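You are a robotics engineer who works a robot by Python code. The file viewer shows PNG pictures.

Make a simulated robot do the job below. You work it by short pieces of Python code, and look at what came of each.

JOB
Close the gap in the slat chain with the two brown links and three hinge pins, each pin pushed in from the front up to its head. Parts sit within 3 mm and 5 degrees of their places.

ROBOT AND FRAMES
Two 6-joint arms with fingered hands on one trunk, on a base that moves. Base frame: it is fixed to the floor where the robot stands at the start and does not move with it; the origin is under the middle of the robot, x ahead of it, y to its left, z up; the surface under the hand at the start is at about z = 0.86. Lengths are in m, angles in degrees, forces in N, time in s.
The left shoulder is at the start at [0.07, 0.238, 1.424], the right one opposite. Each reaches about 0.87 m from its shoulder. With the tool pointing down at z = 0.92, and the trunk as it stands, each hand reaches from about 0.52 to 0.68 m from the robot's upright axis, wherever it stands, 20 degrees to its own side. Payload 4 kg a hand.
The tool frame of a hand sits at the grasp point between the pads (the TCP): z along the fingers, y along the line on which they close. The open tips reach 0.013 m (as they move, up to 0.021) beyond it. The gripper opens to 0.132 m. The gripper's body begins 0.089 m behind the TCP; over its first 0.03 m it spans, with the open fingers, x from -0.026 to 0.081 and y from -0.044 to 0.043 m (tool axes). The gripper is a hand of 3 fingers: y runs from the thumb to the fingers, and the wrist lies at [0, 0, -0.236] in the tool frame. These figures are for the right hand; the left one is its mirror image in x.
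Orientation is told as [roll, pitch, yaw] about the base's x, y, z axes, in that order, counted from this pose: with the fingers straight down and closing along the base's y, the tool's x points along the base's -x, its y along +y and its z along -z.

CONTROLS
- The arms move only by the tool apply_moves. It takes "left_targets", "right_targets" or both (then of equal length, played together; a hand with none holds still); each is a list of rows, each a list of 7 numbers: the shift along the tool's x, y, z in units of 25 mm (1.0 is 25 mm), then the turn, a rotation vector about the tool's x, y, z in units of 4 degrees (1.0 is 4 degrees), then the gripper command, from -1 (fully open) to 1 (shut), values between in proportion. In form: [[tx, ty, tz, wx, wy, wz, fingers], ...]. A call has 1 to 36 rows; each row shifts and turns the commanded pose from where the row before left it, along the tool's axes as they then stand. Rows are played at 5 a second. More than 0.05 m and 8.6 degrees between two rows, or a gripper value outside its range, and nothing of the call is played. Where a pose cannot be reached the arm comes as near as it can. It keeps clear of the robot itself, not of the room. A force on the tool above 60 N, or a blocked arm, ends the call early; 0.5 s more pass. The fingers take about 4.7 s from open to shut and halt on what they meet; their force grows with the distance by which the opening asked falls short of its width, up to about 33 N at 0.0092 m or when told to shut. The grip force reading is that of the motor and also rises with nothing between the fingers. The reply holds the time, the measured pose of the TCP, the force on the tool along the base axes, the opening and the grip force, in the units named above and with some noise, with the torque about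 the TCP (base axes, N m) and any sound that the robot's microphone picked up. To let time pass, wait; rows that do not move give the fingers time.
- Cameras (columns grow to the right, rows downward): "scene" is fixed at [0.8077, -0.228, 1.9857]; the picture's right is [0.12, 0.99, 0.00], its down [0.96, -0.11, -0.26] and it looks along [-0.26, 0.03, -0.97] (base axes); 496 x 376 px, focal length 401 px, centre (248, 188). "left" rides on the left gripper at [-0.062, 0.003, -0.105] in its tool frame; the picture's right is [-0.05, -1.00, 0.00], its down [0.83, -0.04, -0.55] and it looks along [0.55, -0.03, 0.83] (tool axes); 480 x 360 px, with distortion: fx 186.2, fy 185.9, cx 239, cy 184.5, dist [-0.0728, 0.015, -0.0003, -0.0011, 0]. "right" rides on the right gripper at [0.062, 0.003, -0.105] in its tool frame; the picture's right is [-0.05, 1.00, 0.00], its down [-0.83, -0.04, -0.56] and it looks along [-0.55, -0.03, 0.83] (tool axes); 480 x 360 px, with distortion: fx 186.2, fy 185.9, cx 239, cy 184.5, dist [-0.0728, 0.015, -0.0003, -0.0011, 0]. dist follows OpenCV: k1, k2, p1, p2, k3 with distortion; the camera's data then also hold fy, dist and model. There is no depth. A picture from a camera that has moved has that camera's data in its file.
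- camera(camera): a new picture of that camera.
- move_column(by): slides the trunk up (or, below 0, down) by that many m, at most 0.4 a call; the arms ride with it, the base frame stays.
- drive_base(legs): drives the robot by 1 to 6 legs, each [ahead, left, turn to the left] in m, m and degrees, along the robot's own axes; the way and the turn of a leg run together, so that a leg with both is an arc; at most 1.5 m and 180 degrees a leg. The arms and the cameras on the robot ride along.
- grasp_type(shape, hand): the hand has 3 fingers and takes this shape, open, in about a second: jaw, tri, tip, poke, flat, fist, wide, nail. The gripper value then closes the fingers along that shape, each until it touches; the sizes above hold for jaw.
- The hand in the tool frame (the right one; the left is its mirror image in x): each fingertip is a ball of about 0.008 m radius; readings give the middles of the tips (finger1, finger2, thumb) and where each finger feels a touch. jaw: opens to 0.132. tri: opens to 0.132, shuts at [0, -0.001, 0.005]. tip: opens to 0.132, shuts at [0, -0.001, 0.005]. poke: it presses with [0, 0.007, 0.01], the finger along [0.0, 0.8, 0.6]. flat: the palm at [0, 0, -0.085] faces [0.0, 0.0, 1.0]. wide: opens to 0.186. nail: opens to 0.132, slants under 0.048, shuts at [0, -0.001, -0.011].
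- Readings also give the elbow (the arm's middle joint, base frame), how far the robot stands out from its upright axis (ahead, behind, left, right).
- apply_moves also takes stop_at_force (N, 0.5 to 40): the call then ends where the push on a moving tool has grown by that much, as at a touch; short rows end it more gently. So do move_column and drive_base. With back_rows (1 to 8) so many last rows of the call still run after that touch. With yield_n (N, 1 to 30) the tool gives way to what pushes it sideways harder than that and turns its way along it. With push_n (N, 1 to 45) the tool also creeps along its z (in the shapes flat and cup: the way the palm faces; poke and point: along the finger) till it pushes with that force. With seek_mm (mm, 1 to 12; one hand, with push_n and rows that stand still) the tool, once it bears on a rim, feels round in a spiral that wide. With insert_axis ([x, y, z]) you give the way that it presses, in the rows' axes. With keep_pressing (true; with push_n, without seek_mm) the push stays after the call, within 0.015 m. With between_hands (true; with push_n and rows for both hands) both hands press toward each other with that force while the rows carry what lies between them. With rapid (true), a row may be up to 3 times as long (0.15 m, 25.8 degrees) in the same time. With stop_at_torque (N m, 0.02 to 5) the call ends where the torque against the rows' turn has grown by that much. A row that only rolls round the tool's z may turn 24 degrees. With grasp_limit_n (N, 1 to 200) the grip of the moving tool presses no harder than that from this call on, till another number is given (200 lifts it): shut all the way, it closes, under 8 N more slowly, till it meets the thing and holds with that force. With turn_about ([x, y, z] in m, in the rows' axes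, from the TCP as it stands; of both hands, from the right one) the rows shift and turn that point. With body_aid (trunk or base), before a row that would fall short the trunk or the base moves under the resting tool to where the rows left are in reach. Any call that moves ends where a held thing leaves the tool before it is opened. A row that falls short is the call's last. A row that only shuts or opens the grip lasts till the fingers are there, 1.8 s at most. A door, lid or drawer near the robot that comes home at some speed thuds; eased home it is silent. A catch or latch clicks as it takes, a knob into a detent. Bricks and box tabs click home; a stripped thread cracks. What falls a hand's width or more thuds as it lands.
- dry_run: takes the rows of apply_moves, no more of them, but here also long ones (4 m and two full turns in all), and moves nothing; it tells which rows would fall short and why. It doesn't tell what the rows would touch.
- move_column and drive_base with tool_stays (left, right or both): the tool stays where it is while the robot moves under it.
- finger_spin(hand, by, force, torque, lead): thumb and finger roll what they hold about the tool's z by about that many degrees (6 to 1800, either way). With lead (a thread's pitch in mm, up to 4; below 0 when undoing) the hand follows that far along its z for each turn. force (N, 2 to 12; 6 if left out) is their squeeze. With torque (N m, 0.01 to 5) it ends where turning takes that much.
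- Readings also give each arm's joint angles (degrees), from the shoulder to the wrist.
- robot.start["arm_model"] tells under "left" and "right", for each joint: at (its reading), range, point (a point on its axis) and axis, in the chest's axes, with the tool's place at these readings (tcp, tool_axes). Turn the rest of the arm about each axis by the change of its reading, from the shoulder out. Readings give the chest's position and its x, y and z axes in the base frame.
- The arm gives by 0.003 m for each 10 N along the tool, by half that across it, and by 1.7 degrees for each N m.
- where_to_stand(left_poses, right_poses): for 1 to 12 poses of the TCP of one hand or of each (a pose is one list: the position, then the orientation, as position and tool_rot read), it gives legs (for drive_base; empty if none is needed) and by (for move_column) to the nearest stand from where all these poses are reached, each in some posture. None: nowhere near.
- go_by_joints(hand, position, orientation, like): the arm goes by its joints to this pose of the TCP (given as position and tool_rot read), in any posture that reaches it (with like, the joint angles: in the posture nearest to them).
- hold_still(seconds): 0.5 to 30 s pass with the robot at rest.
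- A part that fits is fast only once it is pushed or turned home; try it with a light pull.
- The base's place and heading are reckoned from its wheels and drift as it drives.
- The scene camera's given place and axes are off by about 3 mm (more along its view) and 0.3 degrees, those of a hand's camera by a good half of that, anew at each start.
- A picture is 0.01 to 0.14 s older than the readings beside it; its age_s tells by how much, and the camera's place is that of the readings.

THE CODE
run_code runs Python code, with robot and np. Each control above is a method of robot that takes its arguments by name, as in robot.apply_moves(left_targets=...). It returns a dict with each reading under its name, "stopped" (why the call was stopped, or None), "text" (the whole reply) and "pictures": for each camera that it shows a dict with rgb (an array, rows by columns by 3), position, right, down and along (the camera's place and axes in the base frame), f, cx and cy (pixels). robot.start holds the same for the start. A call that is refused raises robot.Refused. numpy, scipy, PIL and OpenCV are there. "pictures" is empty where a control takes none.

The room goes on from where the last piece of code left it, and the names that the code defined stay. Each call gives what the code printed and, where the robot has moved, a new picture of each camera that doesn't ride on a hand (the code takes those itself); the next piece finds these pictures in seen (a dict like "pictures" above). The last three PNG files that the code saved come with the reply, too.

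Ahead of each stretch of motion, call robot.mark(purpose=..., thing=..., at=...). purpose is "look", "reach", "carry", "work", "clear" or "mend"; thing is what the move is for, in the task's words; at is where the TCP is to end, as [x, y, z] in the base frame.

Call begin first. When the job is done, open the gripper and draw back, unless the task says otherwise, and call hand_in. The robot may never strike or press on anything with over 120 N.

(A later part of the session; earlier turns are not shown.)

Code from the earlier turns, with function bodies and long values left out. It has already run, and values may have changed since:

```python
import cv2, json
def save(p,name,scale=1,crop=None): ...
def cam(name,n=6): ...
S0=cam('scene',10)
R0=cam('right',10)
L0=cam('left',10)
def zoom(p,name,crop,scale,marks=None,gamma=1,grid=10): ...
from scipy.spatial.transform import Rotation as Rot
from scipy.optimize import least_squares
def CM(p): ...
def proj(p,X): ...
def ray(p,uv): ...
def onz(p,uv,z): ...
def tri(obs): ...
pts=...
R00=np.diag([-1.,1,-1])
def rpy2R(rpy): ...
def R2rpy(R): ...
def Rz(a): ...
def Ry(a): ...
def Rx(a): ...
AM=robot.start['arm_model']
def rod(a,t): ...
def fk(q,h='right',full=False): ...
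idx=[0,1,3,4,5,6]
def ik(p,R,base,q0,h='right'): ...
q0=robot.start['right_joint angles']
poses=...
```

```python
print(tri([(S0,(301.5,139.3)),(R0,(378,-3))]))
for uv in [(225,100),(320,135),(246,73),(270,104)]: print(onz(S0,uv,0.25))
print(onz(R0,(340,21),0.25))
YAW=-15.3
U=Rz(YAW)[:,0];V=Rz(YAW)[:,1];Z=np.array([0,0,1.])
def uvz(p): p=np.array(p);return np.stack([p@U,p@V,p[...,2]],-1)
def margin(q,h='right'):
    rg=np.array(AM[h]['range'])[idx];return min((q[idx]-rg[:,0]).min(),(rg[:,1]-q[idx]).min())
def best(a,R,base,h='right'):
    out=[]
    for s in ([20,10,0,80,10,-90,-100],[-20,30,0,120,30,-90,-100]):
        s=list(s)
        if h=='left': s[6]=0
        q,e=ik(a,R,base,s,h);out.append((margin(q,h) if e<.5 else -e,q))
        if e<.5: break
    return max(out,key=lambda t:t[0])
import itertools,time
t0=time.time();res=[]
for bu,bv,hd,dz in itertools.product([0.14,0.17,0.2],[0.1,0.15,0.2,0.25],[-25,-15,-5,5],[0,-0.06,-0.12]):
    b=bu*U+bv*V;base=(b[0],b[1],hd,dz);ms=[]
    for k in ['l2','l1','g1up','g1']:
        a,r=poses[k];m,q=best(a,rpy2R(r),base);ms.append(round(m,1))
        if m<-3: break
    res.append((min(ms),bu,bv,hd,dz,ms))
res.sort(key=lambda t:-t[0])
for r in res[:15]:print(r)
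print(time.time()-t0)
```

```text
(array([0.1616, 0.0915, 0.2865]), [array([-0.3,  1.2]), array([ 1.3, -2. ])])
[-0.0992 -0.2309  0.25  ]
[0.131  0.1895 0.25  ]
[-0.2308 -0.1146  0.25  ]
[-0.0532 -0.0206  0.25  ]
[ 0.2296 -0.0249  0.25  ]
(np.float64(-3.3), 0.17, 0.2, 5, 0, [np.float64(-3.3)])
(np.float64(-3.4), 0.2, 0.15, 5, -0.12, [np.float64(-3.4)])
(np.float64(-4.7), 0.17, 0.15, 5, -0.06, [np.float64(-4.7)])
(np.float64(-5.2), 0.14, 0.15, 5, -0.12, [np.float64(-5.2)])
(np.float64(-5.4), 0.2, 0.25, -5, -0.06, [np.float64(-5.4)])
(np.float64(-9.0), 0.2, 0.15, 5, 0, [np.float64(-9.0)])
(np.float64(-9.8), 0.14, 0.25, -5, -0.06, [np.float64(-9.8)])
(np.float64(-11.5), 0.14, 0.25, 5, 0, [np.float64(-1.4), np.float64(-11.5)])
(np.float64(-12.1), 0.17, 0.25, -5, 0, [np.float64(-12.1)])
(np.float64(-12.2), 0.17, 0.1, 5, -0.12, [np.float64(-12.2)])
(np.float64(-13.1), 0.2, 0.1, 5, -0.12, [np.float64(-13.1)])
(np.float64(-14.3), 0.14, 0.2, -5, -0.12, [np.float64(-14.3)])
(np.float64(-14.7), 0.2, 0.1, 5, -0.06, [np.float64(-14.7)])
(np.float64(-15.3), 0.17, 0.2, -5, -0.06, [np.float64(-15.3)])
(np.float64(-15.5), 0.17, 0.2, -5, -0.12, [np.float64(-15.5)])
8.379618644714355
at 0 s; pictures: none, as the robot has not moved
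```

```python
def search(lst,grid,n=12):
    res=[]
    for bu,bv,hd,dz in itertools.product(*grid):
        b=bu*U+bv*V;base=(b[0],b[1],hd,dz);ms=[]
        for h,a,r in lst:
            m,q=best(a,rpy2R(r) if np.ndim(r)==1 else r,base,h);ms.append(float(round(m,1)))
            if m<-3: break
        res.append((len(ms),min(ms),bu,bv,hd,dz,ms))
    res.sort(key=lambda t:(-t[0],-t[1]))
    for r in res[:n]:print(r)
    return res
lst=[('right',*poses['l1']),('left',[0.83,0.128,0.877],[0,0,174.3]),('right',*poses['g1up']),('left',[0.532,-0.253,0.98],[0,0,-105.3])]
r1=search(lst,([0.14,0.17,0.2,0.23],[0,0.05,0.1,0.15,0.2],[-25,-15,-5,5],[-0.03,-0.09,-0.15]))
print()
lst=[('right',*poses['l2']),('right',*poses['l1']),('right',[0.522,-0.29,0.98],[0,0,74.7]),('right',[0.532,-0.253,0.98],[0,0,74.7])]
r2=search(lst,([0.14,0.17,0.2,0.23,0.26],[0.15,0.2,0.25,0.3,0.35,0.4],[-35,-25,-15,-5,5],[-0.03,-0.09,-0.15,-0.2]))
```

```text
(4, -243.8, 0.2, 0.1, -5, -0.03, [19.6, 12.6, -0.8, -243.8])
(4, -253.3, 0.23, 0.1, -5, -0.03, [18.7, 12.1, 2.5, -253.3])
(4, -258.6, 0.23, 0.2, -15, -0.03, [18.2, 10.4, 7.6, -258.6])
(4, -268.1, 0.23, 0.05, 5, -0.03, [24.4, 8.3, 0.7, -268.1])
(4, -270.9, 0.23, 0.1, -5, -0.09, [17.7, 10.9, 0.0, -270.9])
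(4, -272.4, 0.2, 0.15, -5, -0.03, [24.2, 7.6, 13.5, -272.4])
(4, -273.5, 0.23, 0.2, -15, -0.09, [17.8, 8.9, 5.6, -273.5])
(4, -278.9, 0.17, 0.15, -5, -0.09, [24.7, 7.2, 12.8, -278.9])
(4, -279.1, 0.2, 0.05, 5, -0.09, [17.9, 7.4, -0.6, -279.1])
(4, -280.5, 0.23, 0.15, -5, -0.03, [23.8, 6.6, 8.4, -280.5])
(4, -280.9, 0.14, 0.15, -5, -0.15, [8.7, 7.3, -1.7, -280.9])
(4, -284.8, 0.17, 0.05, 5, -0.15, [13.2, 7.1, 2.3, -284.8])

(3, -21.1, 0.14, 0.25, -5, -0.15, [1.8, 24.2, -21.1])
(3, -21.9, 0.2, 0.4, -15, -0.15, [0.0, 18.1, -21.9])
(3, -23.2, 0.2, 0.25, -5, -0.03, [0.3, 31.9, -23.2])
(3, -24.5, 0.14, 0.25, -5, -0.2, [0.8, 16.8, -24.5])
(3, -26.7, 0.17, 0.25, -5, -0.09, [0.7, 27.6, -26.7])
(3, -29.2, 0.26, 0.4, -15, -0.03, [-1.8, 19.0, -29.2])
(3, -29.9, 0.23, 0.4, -15, -0.09, [-3.0, 18.9, -29.9])
(3, -30.7, 0.2, 0.15, 5, -0.03, [2.5, 26.0, -30.7])
(3, -34.5, 0.14, 0.3, -5, -0.15, [5.2, 19.6, -34.5])
(3, -37.5, 0.23, 0.15, 5, -0.03, [-2.1, 22.2, -37.5])
(3, -38.0, 0.2, 0.3, -5, -0.03, [3.7, 27.8, -38.0])
(3, -38.1, 0.14, 0.3, -5, -0.2, [4.4, 18.0, -38.1])
at 0 s; pictures: none, as the robot has not moved
```

```python
def W(u,v,z): return u*U+v*V+z*Z
print('A')
lst=[('right',*poses['l1']),('right',*poses['l1up']),('right',[0.522,-0.29,0.99],[0,0,74.7]),('right',*poses['g1'])]
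r=search(lst,([0.12,0.14,0.16],[0.0,0.04,0.08,0.12,0.16],[-10,-5,0,5,10],[-0.06,-0.09,-0.12]),10)
print('B')
lst=[('right',*poses['l2']),('right',[0.83,0.128,0.99],[0,0,-5.7])]
r=search(lst,([0.0,0.05,0.1,0.14],[0.05,0.1,0.15],[10,20,30],[-0.09]),10)
Rins=Rz(YAW)@Ry(-45)@R00
for psi in [30,55,75,-105,-150]:
    print('C',psi)
    Rp=Rz(psi)@Ry(45)@R00
    lst=[('right',W(.573,-.53,.905),Rp),('right',W(.573,-.44,.96),Rp),('right',W(.573,-.53,.96),Rp),('right',W(.485,-.163,.96),Rins),('right',W(.485,-.087,.96),Rins),('right',[0.532,-0.253,0.99],[0,0,74.7])]
    r=search(lst,([-0.1,-0.05,0,0.05],[-0.05,0.0,0.05,0.1],[-25,-15,-5],[-0.09]),5)
```

```text
A
(4, 14.6, 0.16, 0.12, 0, -0.06, [21.4, 17.4, 14.6, 17.7])
(4, 13.3, 0.16, 0.16, -5, -0.09, [18.1, 16.1, 13.8, 13.3])
(4, 13.1, 0.14, 0.12, 0, -0.12, [25.0, 13.1, 14.3, 14.0])
(4, 12.2, 0.16, 0.12, 0, -0.09, [27.6, 12.5, 12.2, 15.3])
(4, 11.9, 0.14, 0.08, 5, -0.09, [26.6, 14.5, 11.9, 15.0])
(4, 11.5, 0.16, 0.16, -5, -0.12, [25.8, 11.5, 15.2, 13.6])
(4, 11.0, 0.14, 0.04, 10, -0.06, [23.5, 17.1, 11.0, 14.9])
(4, 10.6, 0.16, 0.08, 5, -0.06, [29.4, 14.8, 10.6, 14.5])
(4, 10.5, 0.12, 0.04, 10, -0.12, [27.2, 12.7, 10.5, 12.9])
(4, 8.5, 0.14, 0.04, 10, -0.09, [27.3, 12.3, 8.5, 11.8])
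B
(2, 9.4, 0.05, 0.15, 30, -0.09, [29.7, 9.4])
(2, 8.9, 0.14, 0.1, 20, -0.09, [16.1, 8.9])
(2, 8.7, 0.1, 0.15, 20, -0.09, [22.2, 8.7])
(2, 8.1, 0.14, 0.15, 10, -0.09, [9.8, 8.1])
(2, 7.2, 0.14, 0.05, 30, -0.09, [23.3, 7.2])
(2, 6.6, 0.1, 0.1, 30, -0.09, [25.4, 6.6])
(2, 2.5, 0.14, 0.15, 20, -0.09, [19.6, 2.5])
(2, 1.6, 0.1, 0.15, 30, -0.09, [19.0, 1.6])
(2, 1.0, 0.14, 0.1, 30, -0.09, [18.5, 1.0])
(2, -13.2, 0.14, 0.15, 30, -0.09, [14.0, -13.2])
C 30
(2, -17.5, 0.05, -0.05, -15, -0.09, [8.7, -17.5])
(2, -21.4, 0.05, 0.05, -5, -0.09, [13.0, -21.4])
(2, -35.9, 0.05, 0.0, -5, -0.09, [8.5, -35.9])
(2, -43.8, 0.05, -0.05, -5, -0.09, [1.8, -43.8])
(1, -7.9, 0.05, 0.0, -15, -0.09, [-7.9])
C 55
(5, -40.7, -0.05, -0.05, -5, -0.09, [9.5, 5.2, 1.9, 1.8, -40.7])
(3, -3.9, 0, -0.05, -15, -0.09, [6.0, 1.8, -3.9])
(3, -4.3, 0.05, 0.1, -5, -0.09, [1.0, 1.1, -4.3])
(3, -4.4, 0, 0.0, -5, -0.09, [3.4, 0.3, -4.4])
(3, -6.6, 0, 0.0, -15, -0.09, [5.4, -0.6, -6.6])
C 75
(2, -24.0, -0.1, 0.0, -5, -0.09, [-1.2, -24.0])
(1, -6.6, -0.05, 0.05, -15, -0.09, [-6.6])
(1, -7.1, -0.1, -0.05, -5, -0.09, [-7.1])
(1, -9.0, -0.05, -0.05, -25, -0.09, [-9.0])
(1, -9.0, 0, 0.05, -25, -0.09, [-9.0])
C -105
(1, -6.9, 0.05, -0.05, -5, -0.09, [-6.9])
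(1, -17.4, 0.05, -0.05, -15, -0.09, [-17.4])
(1, -28.2, 0, -0.05, -5, -0.09, [-28.2])
(1, -29.1, 0.05, 0.0, -5, -0.09, [-29.1])
(1, -33.0, 0.05, -0.05, -25, -0.09, [-33.0])
C -150
(5, -12.1, -0.05, 0.0, -5, -0.09, [8.7, 54.8, 37.7, 16.5, -12.1])
(5, -22.6, -0.1, -0.05, -5, -0.09, [-1.0, 49.1, 36.8, 8.8, -22.6])
(5, -27.5, 0, 0.0, -5, -0.09, [43.6, 34.6, 42.7, 9.0, -27.5])
(5, -34.2, 0.05, 0.05, -15, -0.09, [29.4, 51.3, 36.3, 6.6, -34.2])
(5, -40.7, -0.05, -0.05, -5, -0.09, [45.3, 59.0, 49.3, 1.8, -40.7])
at 0 s; pictures: none, as the robot has not moved
```

```python
# fast analytic IK (nominal geometry) for planning
L1=np.hypot(0.3423-0.0659,0.1651); 
m=AM['right']
def fastik(p,R,base,h='right'):
    Rc=Rz(base[2]);c=np.array([base[0],base[1],1.424+base[3]])+Rc@[0.004,0,0]
    w=Rc.T@(np.array(p)-0.2364*R[:,2]-c)-np.array([0.0659,-0.2363,0.0009])
    L2=np.hypot(0.6491-0.3423,0.079);d=np.linalg.norm(w)
    ce=(d*d-L1*L1-L2*L2)/(2*L1*L2)
    if abs(ce)>1: return -99,None
    e=np.arccos(ce);a=L1+L2*ce;b=L2*np.sin(e)
    if abs(w[1])>a: return -50,None
    q2=np.arcsin(-w[1]/a);q1=np.arctan2(w[0],-w[2])-np.arctan2(b,a*np.cos(q2))
    return 0,np.degrees([q1-.096,q2,0,e+.187])
def best(a,R,base,h='right'):
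    s,q4=fastik(a,R,base)
    if q4 is None: return s,np.zeros(7)
    # wrist by euler
    q=np.r_[q4,0,0,0];_,R0_=fk(q);Rl=Rz(base[2]).T@R
    _,Ra=fk(np.r_[q4,10,0,0]);_,Rb=fk(np.r_[q4,0,10,0]);_,Rc_=fk(np.r_[q4,0,0,10])
    ax=[R0_.T@Rot.from_matrix(x@R0_.T).as_rotvec()/np.radians(10) for x in (Ra,Rb,Rc_)]
    e=Rot.from_matrix(R0_.T@Rl).as_euler('ZXZ' if abs(ax[1][0])>.5 else 'ZYZ',degrees=True)
    sg=np.array([np.sign(ax[0][2]),np.sign(ax[1][:2].sum()),np.sign(ax[2][2])])
    outs=[]
    for ee in (e,np.array([e[0]+180,-e[1],e[2]+180])):
        qq=np.r_[q4,(ee*sg+180)%360-180];outs.append(qq)
    qq=[o for o in outs if o[5]<0][0]
    return min(margin(qq),80-qq[1]),qq
print(best(robot.start['right_position'],R00,(0,0,0,0)))
for th in [45,35,55]:
  Rins=Rz(YAW)@Ry(th-90)@R00
  for psi in [45,-120,-150,-180]:
    print('C',th,psi)
    Rp=Rz(psi)@Ry(th)@R00
    lst=[('right',W(.485,-.087,.96),Rins),('right',W(.573,-.53,.905),Rp),('right',W(.573,-.44,.95),Rp),('right',W(.573,-.53,.95),Rp),('right',W(.485,-.163,.96),Rins),('right',[0.532,-0.253,0.99],[0,0,74.7])]
    r=search(lst,([-0.1,-0.05,0,0.05],[-0.1,-0.05,0.0,0.05,0.1],[-15,-5,5,15],[0,-0.09]),3)
```

```text
(np.float64(1.0241103960020723), array([  13.2135,   46.5684,    0.    ,  105.9771,   50.7098, -113.9759,  -77.3326]))
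C 45 45
(6, 7.2, 0.05, 0.05, 15, 0, [11.8, 25.0, 9.3, 21.1, 7.2, 13.0])
(6, 6.3, 0, 0.0, 15, 0, [17.2, 21.7, 6.6, 17.7, 15.1, 6.3])
(6, 3.2, 0.05, 0.0, 15, 0, [13.6, 20.7, 3.2, 14.4, 11.5, 5.1])
C 45 -120
(2, -99.0, -0.1, -0.1, 5, 0, [4.4, -99.0])
(2, -99.0, -0.1, -0.1, 5, -0.09, [-1.0, -99.0])
(2, -99.0, -0.1, -0.1, 15, 0, [15.5, -99.0])
C 45 -150
(6, 5.5, -0.05, -0.1, 15, 0, [8.6, 23.0, 5.5, 6.9, 23.6, 6.8])
(6, 2.2, -0.1, -0.05, 5, -0.09, [8.5, 23.5, 17.3, 18.1, 20.0, 2.2])
(6, 0.2, 0.05, 0.0, 5, 0, [3.4, 23.9, 0.9, 16.3, 14.0, 0.2])
C 45 -180
(6, 11.5, -0.1, -0.1, 15, 0, [15.5, 23.1, 16.7, 11.5, 29.7, 12.4])
(6, 9.4, -0.1, -0.05, 5, 0, [12.0, 30.6, 28.5, 24.3, 26.1, 9.4])
(6, 8.2, -0.05, 0.05, 5, 0, [25.2, 18.1, 18.1, 20.1, 24.2, 8.2])
C 35 45
(6, 11.6, 0, 0.05, 15, 0, [19.6, 12.7, 16.5, 18.5, 13.8, 11.6])
(6, 6.8, -0.05, -0.05, 15, 0, [15.3, 18.6, 10.0, 19.8, 24.3, 6.8])
(6, 6.6, 0.05, 0.05, 15, 0, [14.9, 25.5, 18.6, 18.4, 6.6, 13.0])
C 35 -120
(6, -1.3, 0, -0.1, 15, 0, [-1.3, 21.5, 9.8, 13.6, 13.4, 2.7])
(3, -3.6, 0.05, -0.05, 15, 0, [-0.6, 20.3, -3.6])
(3, -50.0, -0.05, -0.1, 15, -0.09, [-0.9, 12.7, -50.0])
C 35 -150
(6, 12.4, -0.1, -0.1, 15, 0, [13.2, 24.1, 17.1, 17.1, 26.4, 12.4])
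(6, 6.8, -0.05, -0.05, 15, 0, [15.3, 21.2, 7.9, 13.2, 24.3, 6.8])
(6, 6.5, -0.05, -0.1, 15, 0, [6.5, 19.6, 7.9, 9.8, 20.6, 6.8])
C 35 -180
(6, 11.4, -0.1, -0.05, 15, 0, [21.5, 20.8, 11.4, 11.7, 29.8, 11.4])
(6, 10.6, -0.1, 0.0, 15, 0, [30.8, 21.9, 10.6, 14.3, 28.9, 11.8])
(6, 10.5, -0.1, -0.1, 15, 0, [13.2, 20.8, 14.9, 10.5, 26.4, 12.4])
C 55 45
(6, 5.0, 0.05, 0.05, 15, 0, [8.9, 24.0, 5.0, 17.7, 9.1, 13.0])
(6, 1.6, 0, -0.05, 15, 0, [14.6, 12.2, 1.6, 11.0, 14.4, 3.4])
(6, 0.2, 0.05, 0.0, 5, 0, [6.0, 23.5, 2.3, 11.6, 11.9, 0.2])
C 55 -120
(2, -99.0, -0.1, -0.1, 5, 0, [6.7, -99.0])
(2, -99.0, -0.1, -0.1, 5, -0.09, [2.7, -99.0])
(2, -99.0, -0.1, -0.1, 15, 0, [18.8, -99.0])
C 55 -150
(6, 2.7, -0.1, -0.1, 5, -0.09, [2.7, 24.9, 19.9, 18.7, 17.6, 4.8])
(6, 1.8, 0, -0.05, 5, 0, [1.8, 9.7, 16.7, 21.1, 19.4, 3.9])
(6, 0.4, -0.05, -0.1, 5, 0, [0.4, 24.9, 28.3, 26.1, 14.0, 10.9])
C 55 -180
(6, 9.4, -0.1, -0.05, 5, 0, [14.3, 32.7, 30.4, 26.4, 28.4, 9.4])
(6, 6.8, -0.05, -0.1, 15, 0, [12.2, 22.1, 16.6, 12.5, 22.9, 6.8])
(6, 6.7, -0.1, -0.1, 5, 0, [6.7, 34.5, 34.6, 28.0, 18.8, 12.1])
at 0 s; pictures: none, as the robot has not moved
```

```python
def fastik(p,R,base,h='right'):
    Rc=Rz(base[2]);c=np.array([base[0],base[1],1.424+base[3]])+Rc@[0.004,0,0]
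    w=Rc.T@(np.array(p)-0.2364*R[:,2]-c)-np.array([0.0659,-0.2363,0.0009])
    L2=np.hypot(0.6491-0.3423,0.079);d=np.linalg.norm(w)
    ce=(d*d-L1*L1-L2*L2)/(2*L1*L2)
    if abs(ce)>1: return -99,None
    e=np.arccos(ce);a=L1*np.cos(.096)+L2*np.cos(e+.096);b=L1*np.sin(.096)+L2*np.sin(e+.096)
    if abs(w[1])>a: return -50,None
    q2=np.arcsin(-w[1]/a);q1=np.arctan2(w[0],-w[2])-np.arctan2(b,a*np.cos(q2))
    return 0,np.degrees([q1,q2,0,e+.187])
print(best(robot.start['right_position'],R00,(0,0,0,0)))
for th in [45,35,25]:
  Rins=Rz(YAW)@Ry(th-90)@R00
  for psi in [30,45,60,-150,-180]:
    print('C',th,psi)
    Rp=Rz(psi)@Ry(th)@R00
    lst=[('right',W(.485,-.087,.96),Rins),('right',W(.573,-.53,.905),Rp),('right',W(.573,-.44,.95),Rp),('right',W(.573,-.53,.95),Rp),('right',W(.485,-.163,.96),Rins),('right',[0.532,-0.253,0.99],[0,0,74.7])]
    r=search(lst,([-0.1,-0.05,0,0.05],[-0.05,0.0,0.05,0.1],[-15,-5,5,15],[0,-0.06]),3)
```

```text
(np.float64(5.8344141606382465), array([  10.0919,   54.4866,    0.    ,  105.9771,   58.0574, -109.1656,  -76.2532]))
C 45 30
(6, 2.2, 0.05, 0.0, 15, 0, [12.1, 23.0, 2.2, 13.3, 11.5, 6.7])
(6, -2.9, 0, 0.0, 15, -0.06, [6.7, 17.5, -2.9, 9.2, 4.3, -0.5])
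(5, -6.5, 0.05, 0.05, 15, -0.06, [0.4, 18.7, 2.0, 12.9, -6.5])
C 45 45
(6, 7.4, 0, 0.0, 15, 0, [17.2, 21.4, 8.0, 19.5, 15.1, 7.4])
(6, 5.9, 0.05, 0.05, 15, 0, [11.8, 24.4, 11.6, 21.2, 5.9, 16.7])
(6, 5.1, 0.05, 0.0, 15, 0, [12.1, 22.4, 5.1, 17.0, 11.5, 6.7])
C 45 60
(6, 12.9, 0, 0.05, 15, 0, [15.5, 14.7, 17.9, 17.8, 12.9, 13.9])
(6, 9.0, -0.05, 0.0, 15, 0, [22.2, 11.9, 16.4, 12.1, 20.2, 9.0])
(6, 7.6, 0.05, 0.1, 5, 0, [13.7, 9.3, 15.7, 10.4, 11.8, 7.6])
C 45 -150
(6, -2.2, -0.05, -0.05, 5, -0.06, [-1.4, 18.2, -2.2, 7.8, 16.5, -0.4])
(3, -7.6, 0.05, 0.0, 5, 0, [-0.3, 22.0, -7.6])
(3, -50.0, -0.05, -0.05, 15, -0.06, [15.6, 0.1, -50.0])
C 45 -180
(6, 9.3, -0.1, -0.05, 5, 0, [10.6, 27.9, 23.0, 19.7, 26.6, 9.3])
(6, 8.4, -0.05, 0.05, 5, 0, [25.2, 18.1, 10.4, 16.5, 24.2, 8.4])
(6, 8.0, -0.05, 0.0, 5, 0, [15.5, 22.9, 10.2, 12.5, 24.5, 8.0])
C 35 30
(6, 6.7, 0.05, 0.0, 15, 0, [8.9, 24.8, 10.8, 18.3, 12.2, 6.7])
(6, 6.0, 0.05, 0.05, 15, 0, [14.9, 25.0, 16.6, 18.4, 6.0, 16.7])
(6, 3.8, 0, -0.05, 15, 0, [5.4, 23.4, 5.0, 14.5, 20.2, 3.8])
C 35 45
(6, 12.1, 0, 0.05, 15, 0, [19.6, 12.1, 18.8, 17.8, 12.8, 13.9])
(6, 7.6, 0.05, 0.1, 5, 0, [18.1, 8.9, 16.9, 11.9, 11.1, 7.6])
(6, 7.4, 0, 0.0, 15, 0, [18.3, 21.8, 12.9, 22.7, 19.3, 7.4])
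C 35 60
(6, 12.1, 0, 0.05, 15, 0, [19.6, 12.1, 20.1, 16.0, 12.8, 13.9])
(6, 8.3, -0.05, 0.0, 15, 0, [25.4, 8.3, 18.5, 11.1, 23.4, 9.0])
(6, 7.4, 0, 0.0, 15, 0, [18.3, 18.9, 18.1, 17.4, 19.3, 7.4])
C 35 -150
(6, 5.5, -0.1, -0.05, 5, -0.06, [5.5, 24.7, 16.7, 18.2, 24.6, 6.5])
(6, 3.5, 0, 0.0, 5, 0, [7.0, 22.6, 4.6, 13.4, 22.1, 3.5])
(6, 2.8, -0.05, -0.05, 5, 0, [2.8, 26.2, 17.3, 18.5, 19.8, 8.8])
C 35 -180
(6, 9.1, -0.1, -0.05, 5, 0, [9.1, 27.4, 23.5, 19.8, 24.3, 9.3])
(6, 8.4, -0.05, 0.05, 5, 0, [25.9, 23.7, 8.7, 14.9, 26.8, 8.4])
(6, 8.0, -0.05, 0.0, 5, 0, [13.5, 21.2, 8.9, 10.8, 27.1, 8.0])
C 25 30
(6, 7.4, 0, 0.0, 15, 0, [16.1, 26.1, 18.6, 19.1, 19.3, 7.4])
(6, 7.3, 0.05, 0.05, 15, 0, [14.4, 19.6, 7.3, 9.5, 7.3, 16.7])
(6, 7.2, 0, 0.05, 15, -0.06, [13.4, 18.0, 7.3, 9.9, 7.2, 8.6])
C 25 45
(6, 10.4, 0, 0.05, 15, 0, [21.8, 10.4, 15.9, 15.6, 13.8, 13.9])
(6, 7.4, 0, 0.0, 15, 0, [16.1, 22.0, 19.3, 14.8, 19.3, 7.4])
(6, 7.1, -0.05, -0.05, 15, 0, [12.7, 18.2, 15.6, 22.2, 29.1, 7.1])
C 25 60
(6, 7.4, 0, 0.0, 15, 0, [16.1, 16.7, 15.1, 8.5, 19.3, 7.4])
(6, 7.1, -0.05, -0.05, 15, 0, [12.7, 12.0, 19.2, 16.0, 29.1, 7.1])
(6, 7.1, 0, 0.05, 15, 0, [21.8, 7.1, 10.3, 9.4, 13.8, 13.9])
C 25 -150
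(6, 5.0, -0.1, -0.05, 5, -0.06, [5.0, 25.4, 20.4, 19.7, 22.5, 6.5])
(6, 3.5, 0, 0.0, 5, 0, [7.2, 20.4, 3.8, 10.8, 25.9, 3.5])
(6, 3.2, -0.05, -0.05, 5, 0, [3.2, 25.8, 19.3, 18.5, 18.4, 8.8])
C 25 -180
(6, 8.8, -0.1, -0.05, 5, 0, [8.8, 29.0, 26.7, 22.6, 22.6, 9.3])
(6, 8.4, -0.05, 0.05, 5, 0, [23.9, 19.5, 11.8, 16.4, 31.8, 8.4])
(6, 8.0, -0.05, 0.0, 5, 0, [12.8, 22.1, 12.7, 13.1, 30.0, 8.0])
at 0 s; pictures: none, as the robot has not moved
```

```python
print('A')
lst=[('right',*poses['l1']),('right',*poses['l1up']),('right',[0.522,-0.29,1.0],[0,0,74.7]),('right',*poses['g1'])]
r=search(lst,([0.13,0.15,0.17],[-0.08,-0.04,-0.02,0.0,0.02,0.04,0.08,0.12],[5,10,15,20,25],[0,-0.03]),14)
print('B')
lst=[('right',*poses['l2']),('right',[0.83,0.128,0.99],[0,0,-5.7])]
r=search(lst,([0.05,0.1,0.13,0.15],[0,0.05,0.1,0.15,0.2,0.25],[15,20,25,30,35,40],[0]),14)
```

```text
A
(4, 11.3, 0.17, 0.04, 10, 0, [21.9, 21.5, 11.3, 17.8])
(4, 11.2, 0.15, 0.04, 10, -0.03, [15.9, 20.2, 11.2, 16.9])
(4, 10.9, 0.17, 0.08, 5, -0.03, [29.0, 17.9, 10.9, 16.5])
(4, 10.1, 0.15, -0.02, 20, 0, [21.6, 22.0, 10.1, 16.7])
(4, 9.6, 0.15, -0.08, 25, 0, [10.4, 22.9, 9.6, 16.3])
(4, 9.6, 0.17, -0.02, 15, 0, [21.3, 21.6, 9.6, 14.9])
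(4, 9.3, 0.15, -0.02, 15, -0.03, [16.2, 20.1, 9.3, 12.1])
(4, 9.1, 0.17, 0.0, 15, 0, [29.1, 20.4, 9.1, 15.8])
(4, 8.9, 0.17, 0.02, 15, 0, [34.2, 19.4, 8.9, 15.6])
(4, 8.8, 0.15, 0.0, 15, -0.03, [26.3, 18.7, 8.8, 14.6])
(4, 7.9, 0.17, 0.02, 10, -0.03, [29.0, 17.3, 7.9, 13.3])
(4, 7.8, 0.17, 0.04, 10, -0.03, [30.9, 16.2, 7.8, 13.6])
(4, 7.6, 0.17, -0.04, 20, 0, [32.7, 19.8, 7.6, 14.3])
(4, 7.1, 0.15, -0.04, 20, -0.03, [30.8, 17.9, 7.1, 13.0])
B
(2, 18.4, 0.05, 0.25, 40, 0, [34.7, 18.4])
(2, 18.2, 0.05, 0.15, 40, 0, [21.8, 18.2])
(2, 17.2, 0.1, 0.25, 40, 0, [31.0, 17.2])
(2, 17.0, 0.05, 0.2, 40, 0, [36.3, 17.0])
(2, 16.9, 0.05, 0.2, 35, 0, [29.4, 16.9])
(2, 16.9, 0.13, 0.25, 40, 0, [29.6, 16.9])
(2, 16.7, 0.15, 0.25, 40, 0, [28.8, 16.7])
(2, 16.2, 0.1, 0.1, 35, 0, [16.2, 17.1])
(2, 16.1, 0.13, 0.2, 15, 0, [19.5, 16.1])
(2, 16.0, 0.05, 0.25, 30, 0, [32.7, 16.0])
(2, 16.0, 0.05, 0.25, 35, 0, [35.2, 16.0])
(2, 16.0, 0.1, 0.25, 15, 0, [21.9, 16.0])
(2, 16.0, 0.13, 0.1, 30, 0, [22.6, 16.0])
(2, 15.9, 0.15, 0.05, 35, 0, [23.5, 15.9])
at 0 s; pictures: none, as the robot has not moved
```

```python
ST=dict(robot.start)
def upd(r,show=True):
    global ST
    ST={**ST,**{k:v for k,v in r.items() if k!='pictures'}}
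    if show:
        print('t',r['time_s'],'stop',r['stopped'],'pos',r['right_position'],'rot',r['right_tool_rot'],'F',r['right_ft_force'],'M',r['right_moment'],'w',r['right_gripper_width'],'gf',r['right_gripper_force'])
        print('   q',r['right_joint angles'],'base',r['robot x, y, heading'],'chest',r['chest position'])
        ex={k:v for k,v in r.items() if k not in robot.start}
        if ex: print('   ',ex)
    return r
def leg_to(x,y,hd):
    bx,by,bh=ST['robot x, y, heading'];d=(Rz(bh).T@np.array([x-bx,y-by,0]))[:2];th=np.radians(hd-bh)
    if abs(th)>1e-4:
        A=np.array([[np.sin(th),-(1-np.cos(th))],[1-np.cos(th),np.sin(th)]])/th;d=np.linalg.solve(A,d)
    return [float(d[0]),float(d[1]),float(hd-bh)]
b=W(0.165,0.02,0);lg=leg_to(b[0],b[1],15);print(b,lg)
robot.mark(purpose='reach',thing='first brown link',at=[0.837,-0.211,0.877])
r=upd(robot.drive_base(legs=[lg]));print(r['text'])
R1=cam('right');S1=cam('scene');L1p=cam('left')
save(R1,'r.png',2);save(L1p,'l.png',2)
```

```text
[ 0.1644 -0.0242  0.    ] [0.1613218242068618, -0.04278844428158009, 15.1]
t 2.1 stop None pos [0.7043, -0.3367, 1.0998] rot [0.2, 0.1, 15.5] F [-0.3, 0.3, -0.5] M [-0.03, 0.01, -0.01] w 0.1319 gf 0.1
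   q [9.6, 55.3, 0.0, 107.3, 59.1, -109.0, -75.0] base [0.1691, -0.0231, 15.3] chest [0.1725, -0.0206, 1.4247]
time_s: 2.1
left_position: [0.7362, 0.3838, 1.0972]
left_tool_rot: [0.1, 0.2, 15.5]
left_ft_force: [-0.3, -0.3, 0.3]
left_moment: [-0.01, -0.02, 0.0]
left_gripper_width: 0.1317
left_gripper_force: 0.1
left_shape: jaw
left_fingertips: [[-0.0112, 0.0743, 0.0053], [0.0123, 0.0752, 0.0051], [-0.0004, -0.0746, 0.0043]]
left_joint angles: [53.6, 0.0, 0.0, 56.2, -0.1, -109.8, 90.0]
left_elbow: [0.4341, 0.2986, 1.258]
right_position: [0.7043, -0.3367, 1.0998]
right_tool_rot: [0.2, 0.1, 15.5]
right_ft_force: [-0.3, 0.3, -0.5]
right_moment: [-0.03, 0.01, -0.01]
right_gripper_width: 0.1319
right_gripper_force: 0.1
right_shape: jaw
right_fingertips: [[0.0123, 0.0739, 0.004], [-0.0116, 0.0744, 0.0051], [0.0003, -0.075, 0.004]]
right_joint angles: [9.6, 55.3, 0.0, 107.3, 59.1, -109.0, -75.0]
right_elbow: [0.4249, -0.4685, 1.2475]
trunk travel left (down, up): [-0.87, 0.07]
robot x, y, heading: [0.1691, -0.0231, 15.3]
stands out: [0.745, 0.27, 0.32, 0.577]
chest position: [0.1725, -0.0206, 1.4247]
chest axes: [[0.9638, 0.2667, -0.0041], [-0.2667, 0.9638, 0.001], [0.0042, 0.0001, 1.0]]
at 2 s; pictures: scene, r.png, l.png
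```

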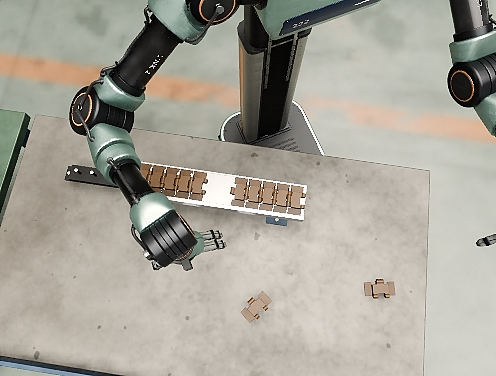

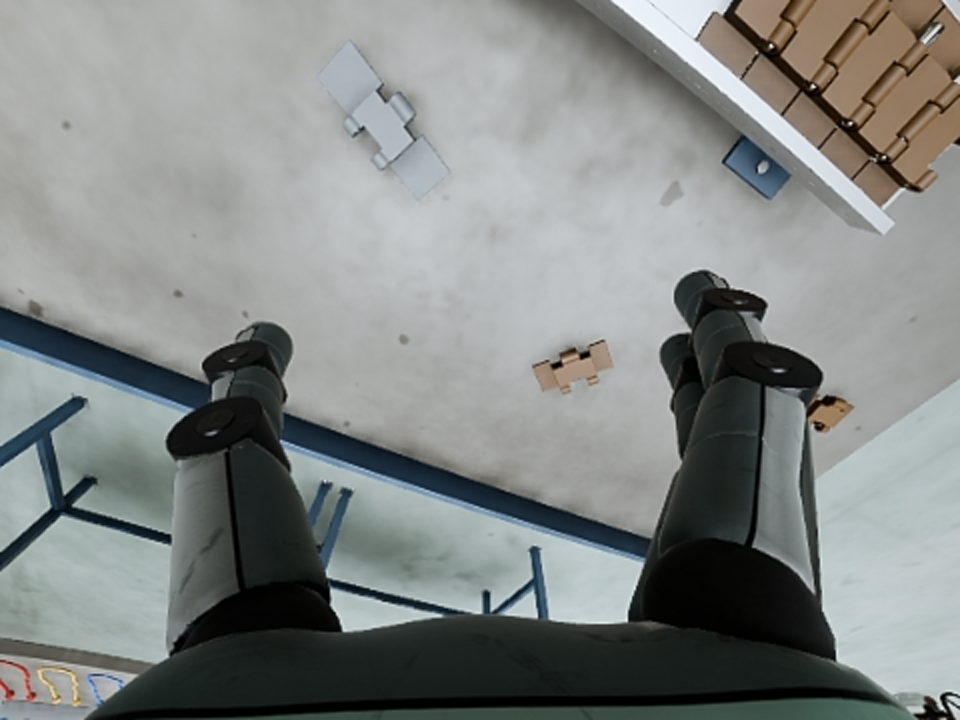

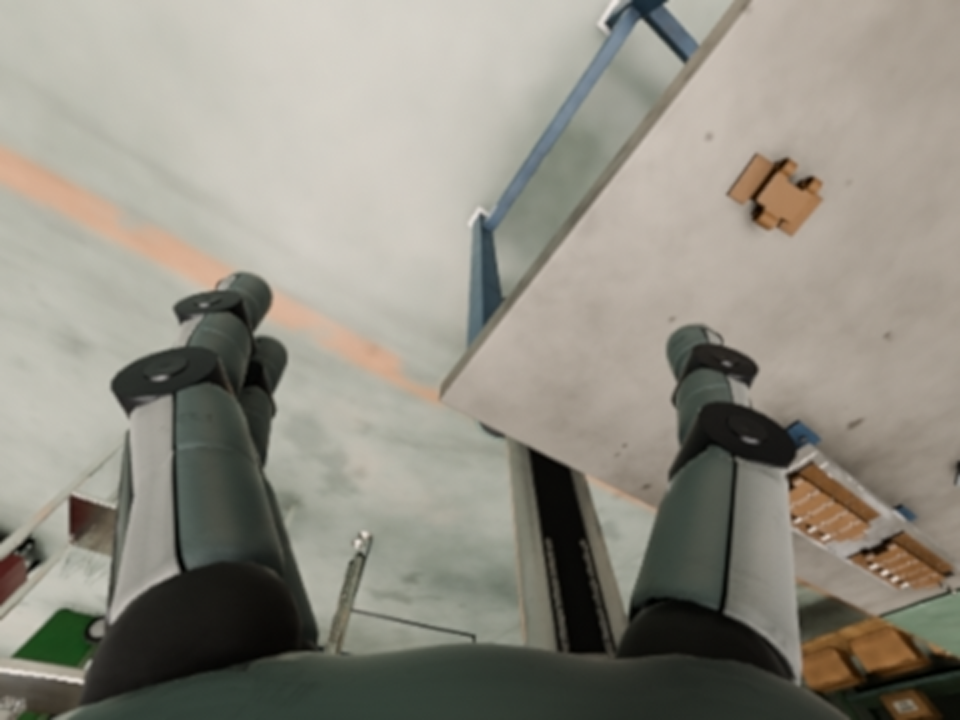

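```python
rs=[robot.camera(camera='right') for _ in range(6)]
print(rs[0].keys()); print(rs[0]['text'])
for r in rs: print(r.get('right_position'),r.get('right_tool_rot'),r['pictures']['right']['position'],r['pictures']['right']['along'],r.get('time_s'))
zoom(R1,'r.png',(255,160,315,205),16,marks=[proj(R1,[0.837,-0.211,0.874])])
zoom(R1,'r2.png',(335,0,480,125),8)
zoom(L1p,'l.png',(355,68,420,125),14)
```

```text
dict_keys(['stopped', 'text', 'taken', 'pictures'])
taken
None None [ 0.6451 -0.3505  1.2027] [ 0.539   0.1203 -0.8337] None
None None [ 0.6451 -0.3505  1.2027] [ 0.539   0.1203 -0.8337] None
None None [ 0.6451 -0.3505  1.2027] [ 0.539   0.1203 -0.8337] None
None None [ 0.6451 -0.3505  1.2027] [ 0.539   0.1203 -0.8337] None
None None [ 0.6451 -0.3505  1.2027] [ 0.539   0.1203 -0.8337] None
None None [ 0.6451 -0.3505  1.2027] [ 0.539   0.1203 -0.8337] None
at 2 s; pictures: r.png, r2.png, l.png
```

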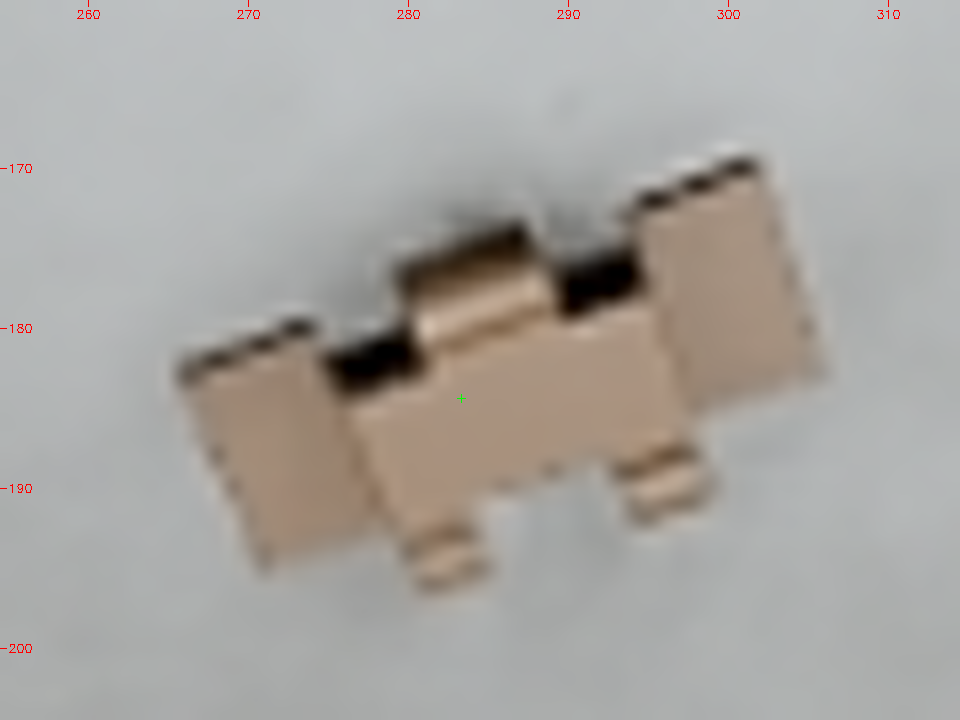

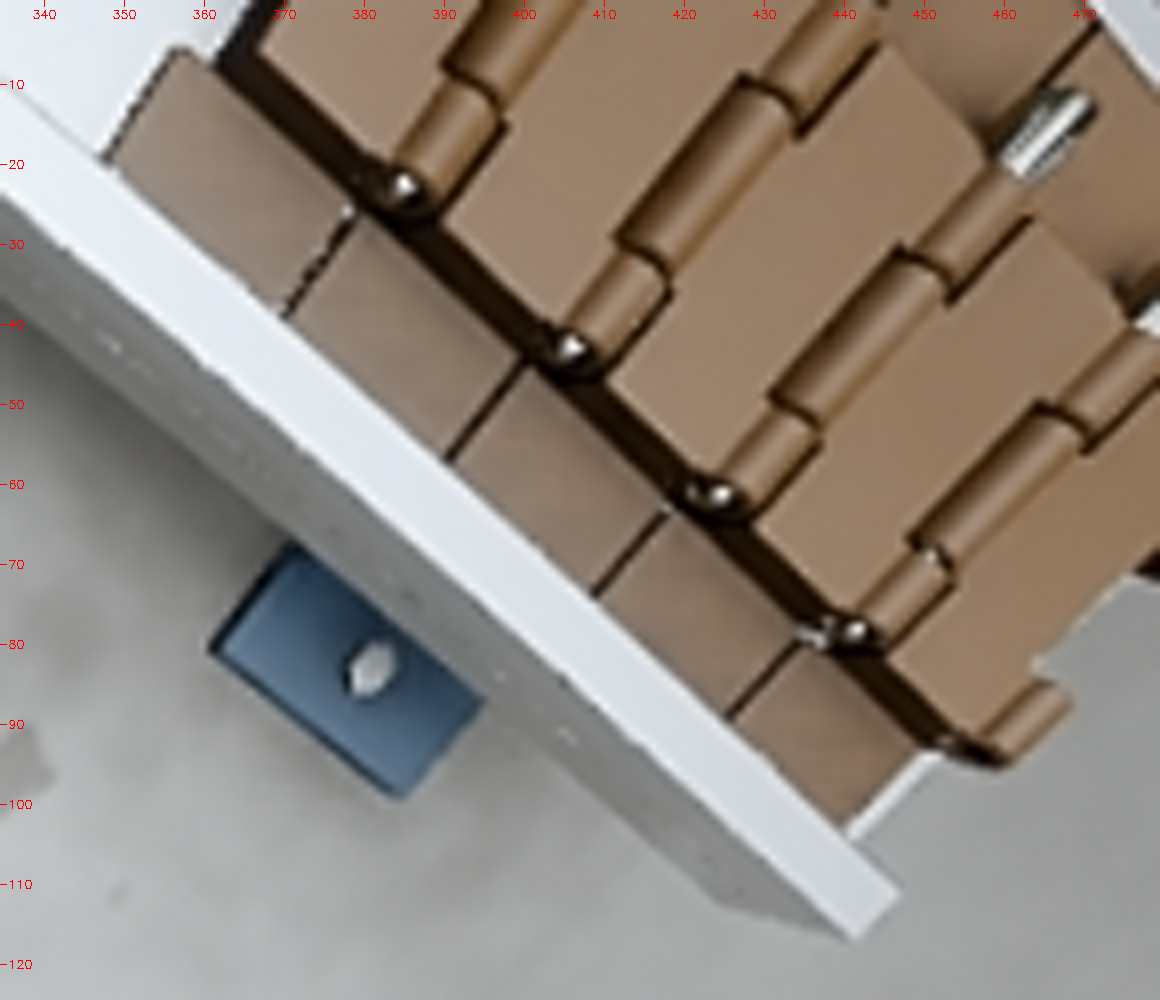

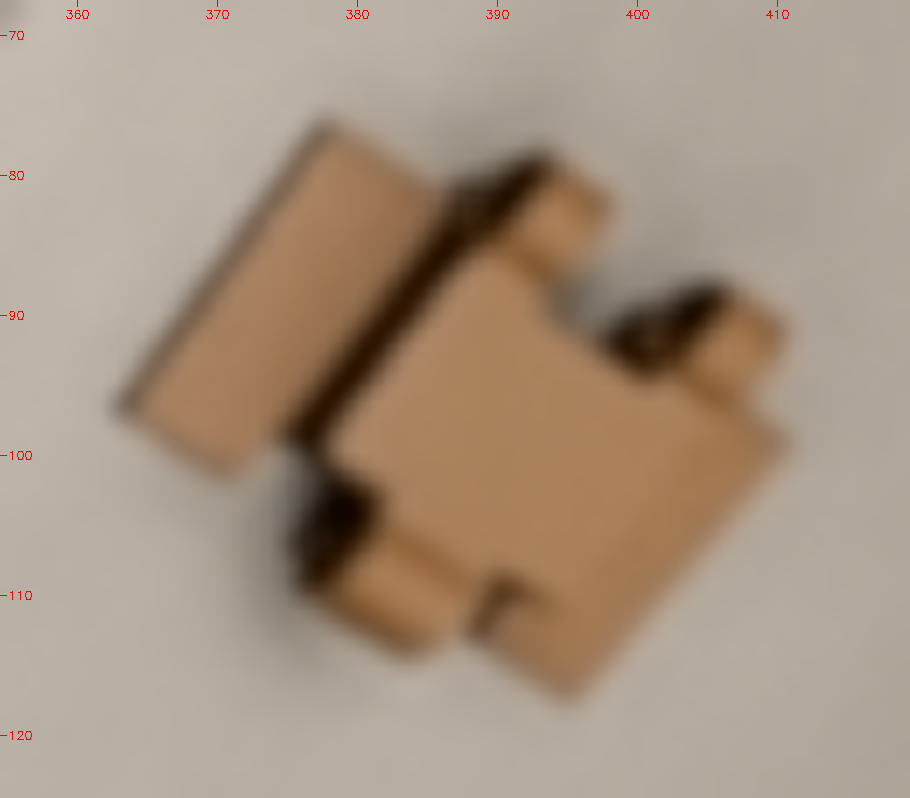

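```python
for p,st in ((R0,robot.start),(R1,ST)):
    Rt=rpy2R(st['right_tool_rot']);print(Rt.T@(p['position']-st['right_position']),(CM(p)@Rt).round(4).tolist())
c=onz(R1,[(266,183.5),(302,170.4),(306.3,183),(270.8,195.4)],0.864);print(c,c.mean(0),np.linalg.norm(c[1]-c[0]),np.linalg.norm(c[2]-c[3]),np.linalg.norm(c[1]-c[2]),np.linalg.norm(c[0]-c[3]))
d=c[1]-c[0]+c[2]-c[3];print(np.degrees(np.arctan2(-d[0],d[1])))
from scipy.spatial.transform import Slerp
from scipy.ndimage import gaussian_filter1d
CMD={'p':np.array(ST['right_position']),'R':rpy2R(ST['right_tool_rot']),'g':-1.0}
def gval(w): return float(np.clip(1-2*w/0.132,-1,1))
def plan(wps,g=None,step=0.035,astep=6.5,nmin=2,blend=0.12,gend=0.0,start=None,ease=True):
    s=start or CMD
    P=np.array([s['p']]+[w[0] for w in wps]);Rs=[s['R']]
    for w in wps: Rs.append(Rs[-1] if w[1] is None else w[1])
    Rs=Rot.from_matrix(Rs)
    d=np.maximum(np.linalg.norm(np.diff(P,axis=0),axis=1)/step,np.degrees((Rs[:-1].inv()*Rs[1:]).magnitude())/astep)+1e-6
    T=np.r_[0,np.cumsum(d)];N=400;tt=np.linspace(0,T[-1],N+1)
    Pd=np.c_[[np.interp(tt,T,P[:,i]) for i in range(3)]].T
    Qd=(Rs[0].inv()*Slerp(T,Rs)(np.clip(tt,0,T[-1]))).as_rotvec()
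    X=np.c_[Pd,Qd]
    if len(wps)>1:
        E=np.r_[2*X[0]-X[:0:-1],X,2*X[-1]-X[-2::-1]]
        X=gaussian_filter1d(E,min(0.6/T[-1],blend)*N,axis=0)[N:2*N+1]
    n=max(nmin,int(np.ceil(T[-1]))+(2 if ease and T[-1]>1.5 else 0))
    v=np.minimum(1,np.minimum(np.arange(1,n+1),np.arange(n,0,-1))/3.) if ease else np.ones(n)
    ss=np.r_[0,np.cumsum(v)]/v.sum()
    X=np.c_[[np.interp(ss,np.linspace(0,1,N+1),X[:,i]) for i in range(6)]].T
    Pp=X[:,:3];Rr=(Rs[0]*Rot.from_rotvec(X[:,3:])).as_matrix()
    g=s['g'] if g is None else g;rows=[]
    for i in range(n):
        gi=g if i>=gend*n else s['g']
        rows.append([float(a) for a in np.r_[Rr[i].T@(Pp[i+1]-Pp[i])/0.025,np.degrees(Rot.from_matrix(Rr[i].T@Rr[i+1]).as_rotvec())/4,gi]])
    return rows,Pp,Rr,g
def sync():
    CMD['p']=np.array(ST['right_position']);CMD['R']=rpy2R(ST['right_tool_rot'])
def go(wps,g=None,hold=0,dry=False,kw={},**k):
    rows,Pp,Rr,g=plan(wps,g,**k);rows+=[[0,0,0,0,0,0,g]]*hold
    if dry:
        print(len(rows),robot.dry_run(right_targets=rows)['text']);return
    r=upd(robot.apply_moves(right_targets=rows,**kw))
    CMD.update(p=Pp[-1],R=Rr[-1],g=g)
    print('   rows',len(rows),'err mm',((np.array(r['right_position'])-Pp[-1])*1000).round(1))
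    if r['stopped']: sync()
    return r
go([(np.r_[c.mean(0)[:2],0.915],rpy2R([0,0,36.5]))],g=gval(0.066),dry=True)
```

```text
[ 0.0614  0.0034 -0.1044] [[-0.0515, 0.9987, -0.0021], [-0.8311, -0.0441, -0.5543], [-0.5537, -0.0268, 0.8323]]
[ 0.0609  0.0029 -0.1028] [[-0.0521, 0.9986, 0.0025], [-0.8315, -0.042, -0.5539], [-0.553, -0.031, 0.8326]]
[[ 0.8488 -0.2447  0.864 ]
 [ 0.8009 -0.1803  0.864 ]
 [ 0.8283 -0.1583  0.864 ]
 [ 0.8775 -0.2244  0.864 ]] [ 0.8389 -0.2019  0.864 ] 0.0803600793957291 0.08246631956460083 0.035189848143275866 0.035181895056295515
36.64263332964984
10 every row is in reach
right fingertips at the last pose, as now bent (base frame): [[0.783, -0.15, 0.91], [0.802, -0.136, 0.91], [0.881, -0.263, 0.912]]
at 2 s; pictures: scene
```

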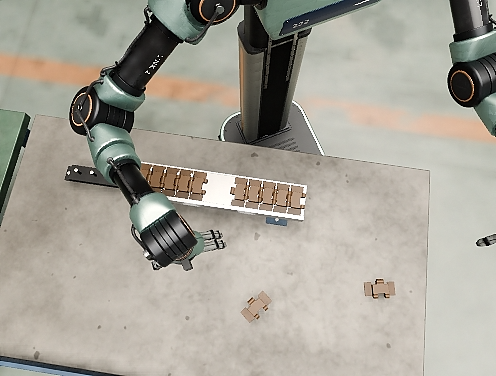

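```python
MT=np.array([0.062,0.003,-0.105]);MR=CM({'right':[-0.0518,0.9987,0.0],'down':[-0.8313,-0.043,-0.5541],'along':[-0.5534,-0.029,0.8324]})
def tool_of(p):
    R=CM(p).T@MR;return p['position']-R@MT,R
print(tool_of(R1)[0],R2rpy(tool_of(R1)[1]))
CMD['p'],CMD['R']=tool_of(R1)
robot.mark(purpose='reach',thing='first brown link',at=[0.839,-0.202,0.879])
r=go([(np.array([0.839,-0.202,0.912]),rpy2R([0,0,36.6]))],g=gval(0.066))
print(r['right_fingertips'])
R2=cam('right');print(tool_of(R2)[0],R2rpy(tool_of(R2)[1]))
save(R2,'r.png',2);zoom(R2,'r2.png',(170,100,310,200),9)
```

```text
[ 0.7054 -0.3368  1.0976] [ 0.0641  0.1262 15.482 ]
t 5.2 stop None pos [0.8342, -0.2026, 0.9151] rot [0.1, 0.0, 36.5] F [-0.2, 0.1, -0.5] M [-0.02, 0.02, 0.02] w 0.0662 gf 0.0
   q [36.2, 12.4, 0.0, 52.2, 10.2, -88.9, -118.6] base [0.169, -0.0231, 15.3] chest [0.1717, -0.0193, 1.424]
    {"right joints allow a turn about the tool's z of": [290.0, -50.0]}
   rows 10 err mm [-4.8 -0.6  3.1]
[[0.012, 0.0417, 0.0042], [-0.0123, 0.0413, 0.0046], [0.0003, -0.0423, 0.0051]]
[ 0.8331 -0.2016  0.9159] [ 0.1326 -0.1251 36.4298]
at 5 s; pictures: scene, r.png, r2.png
```

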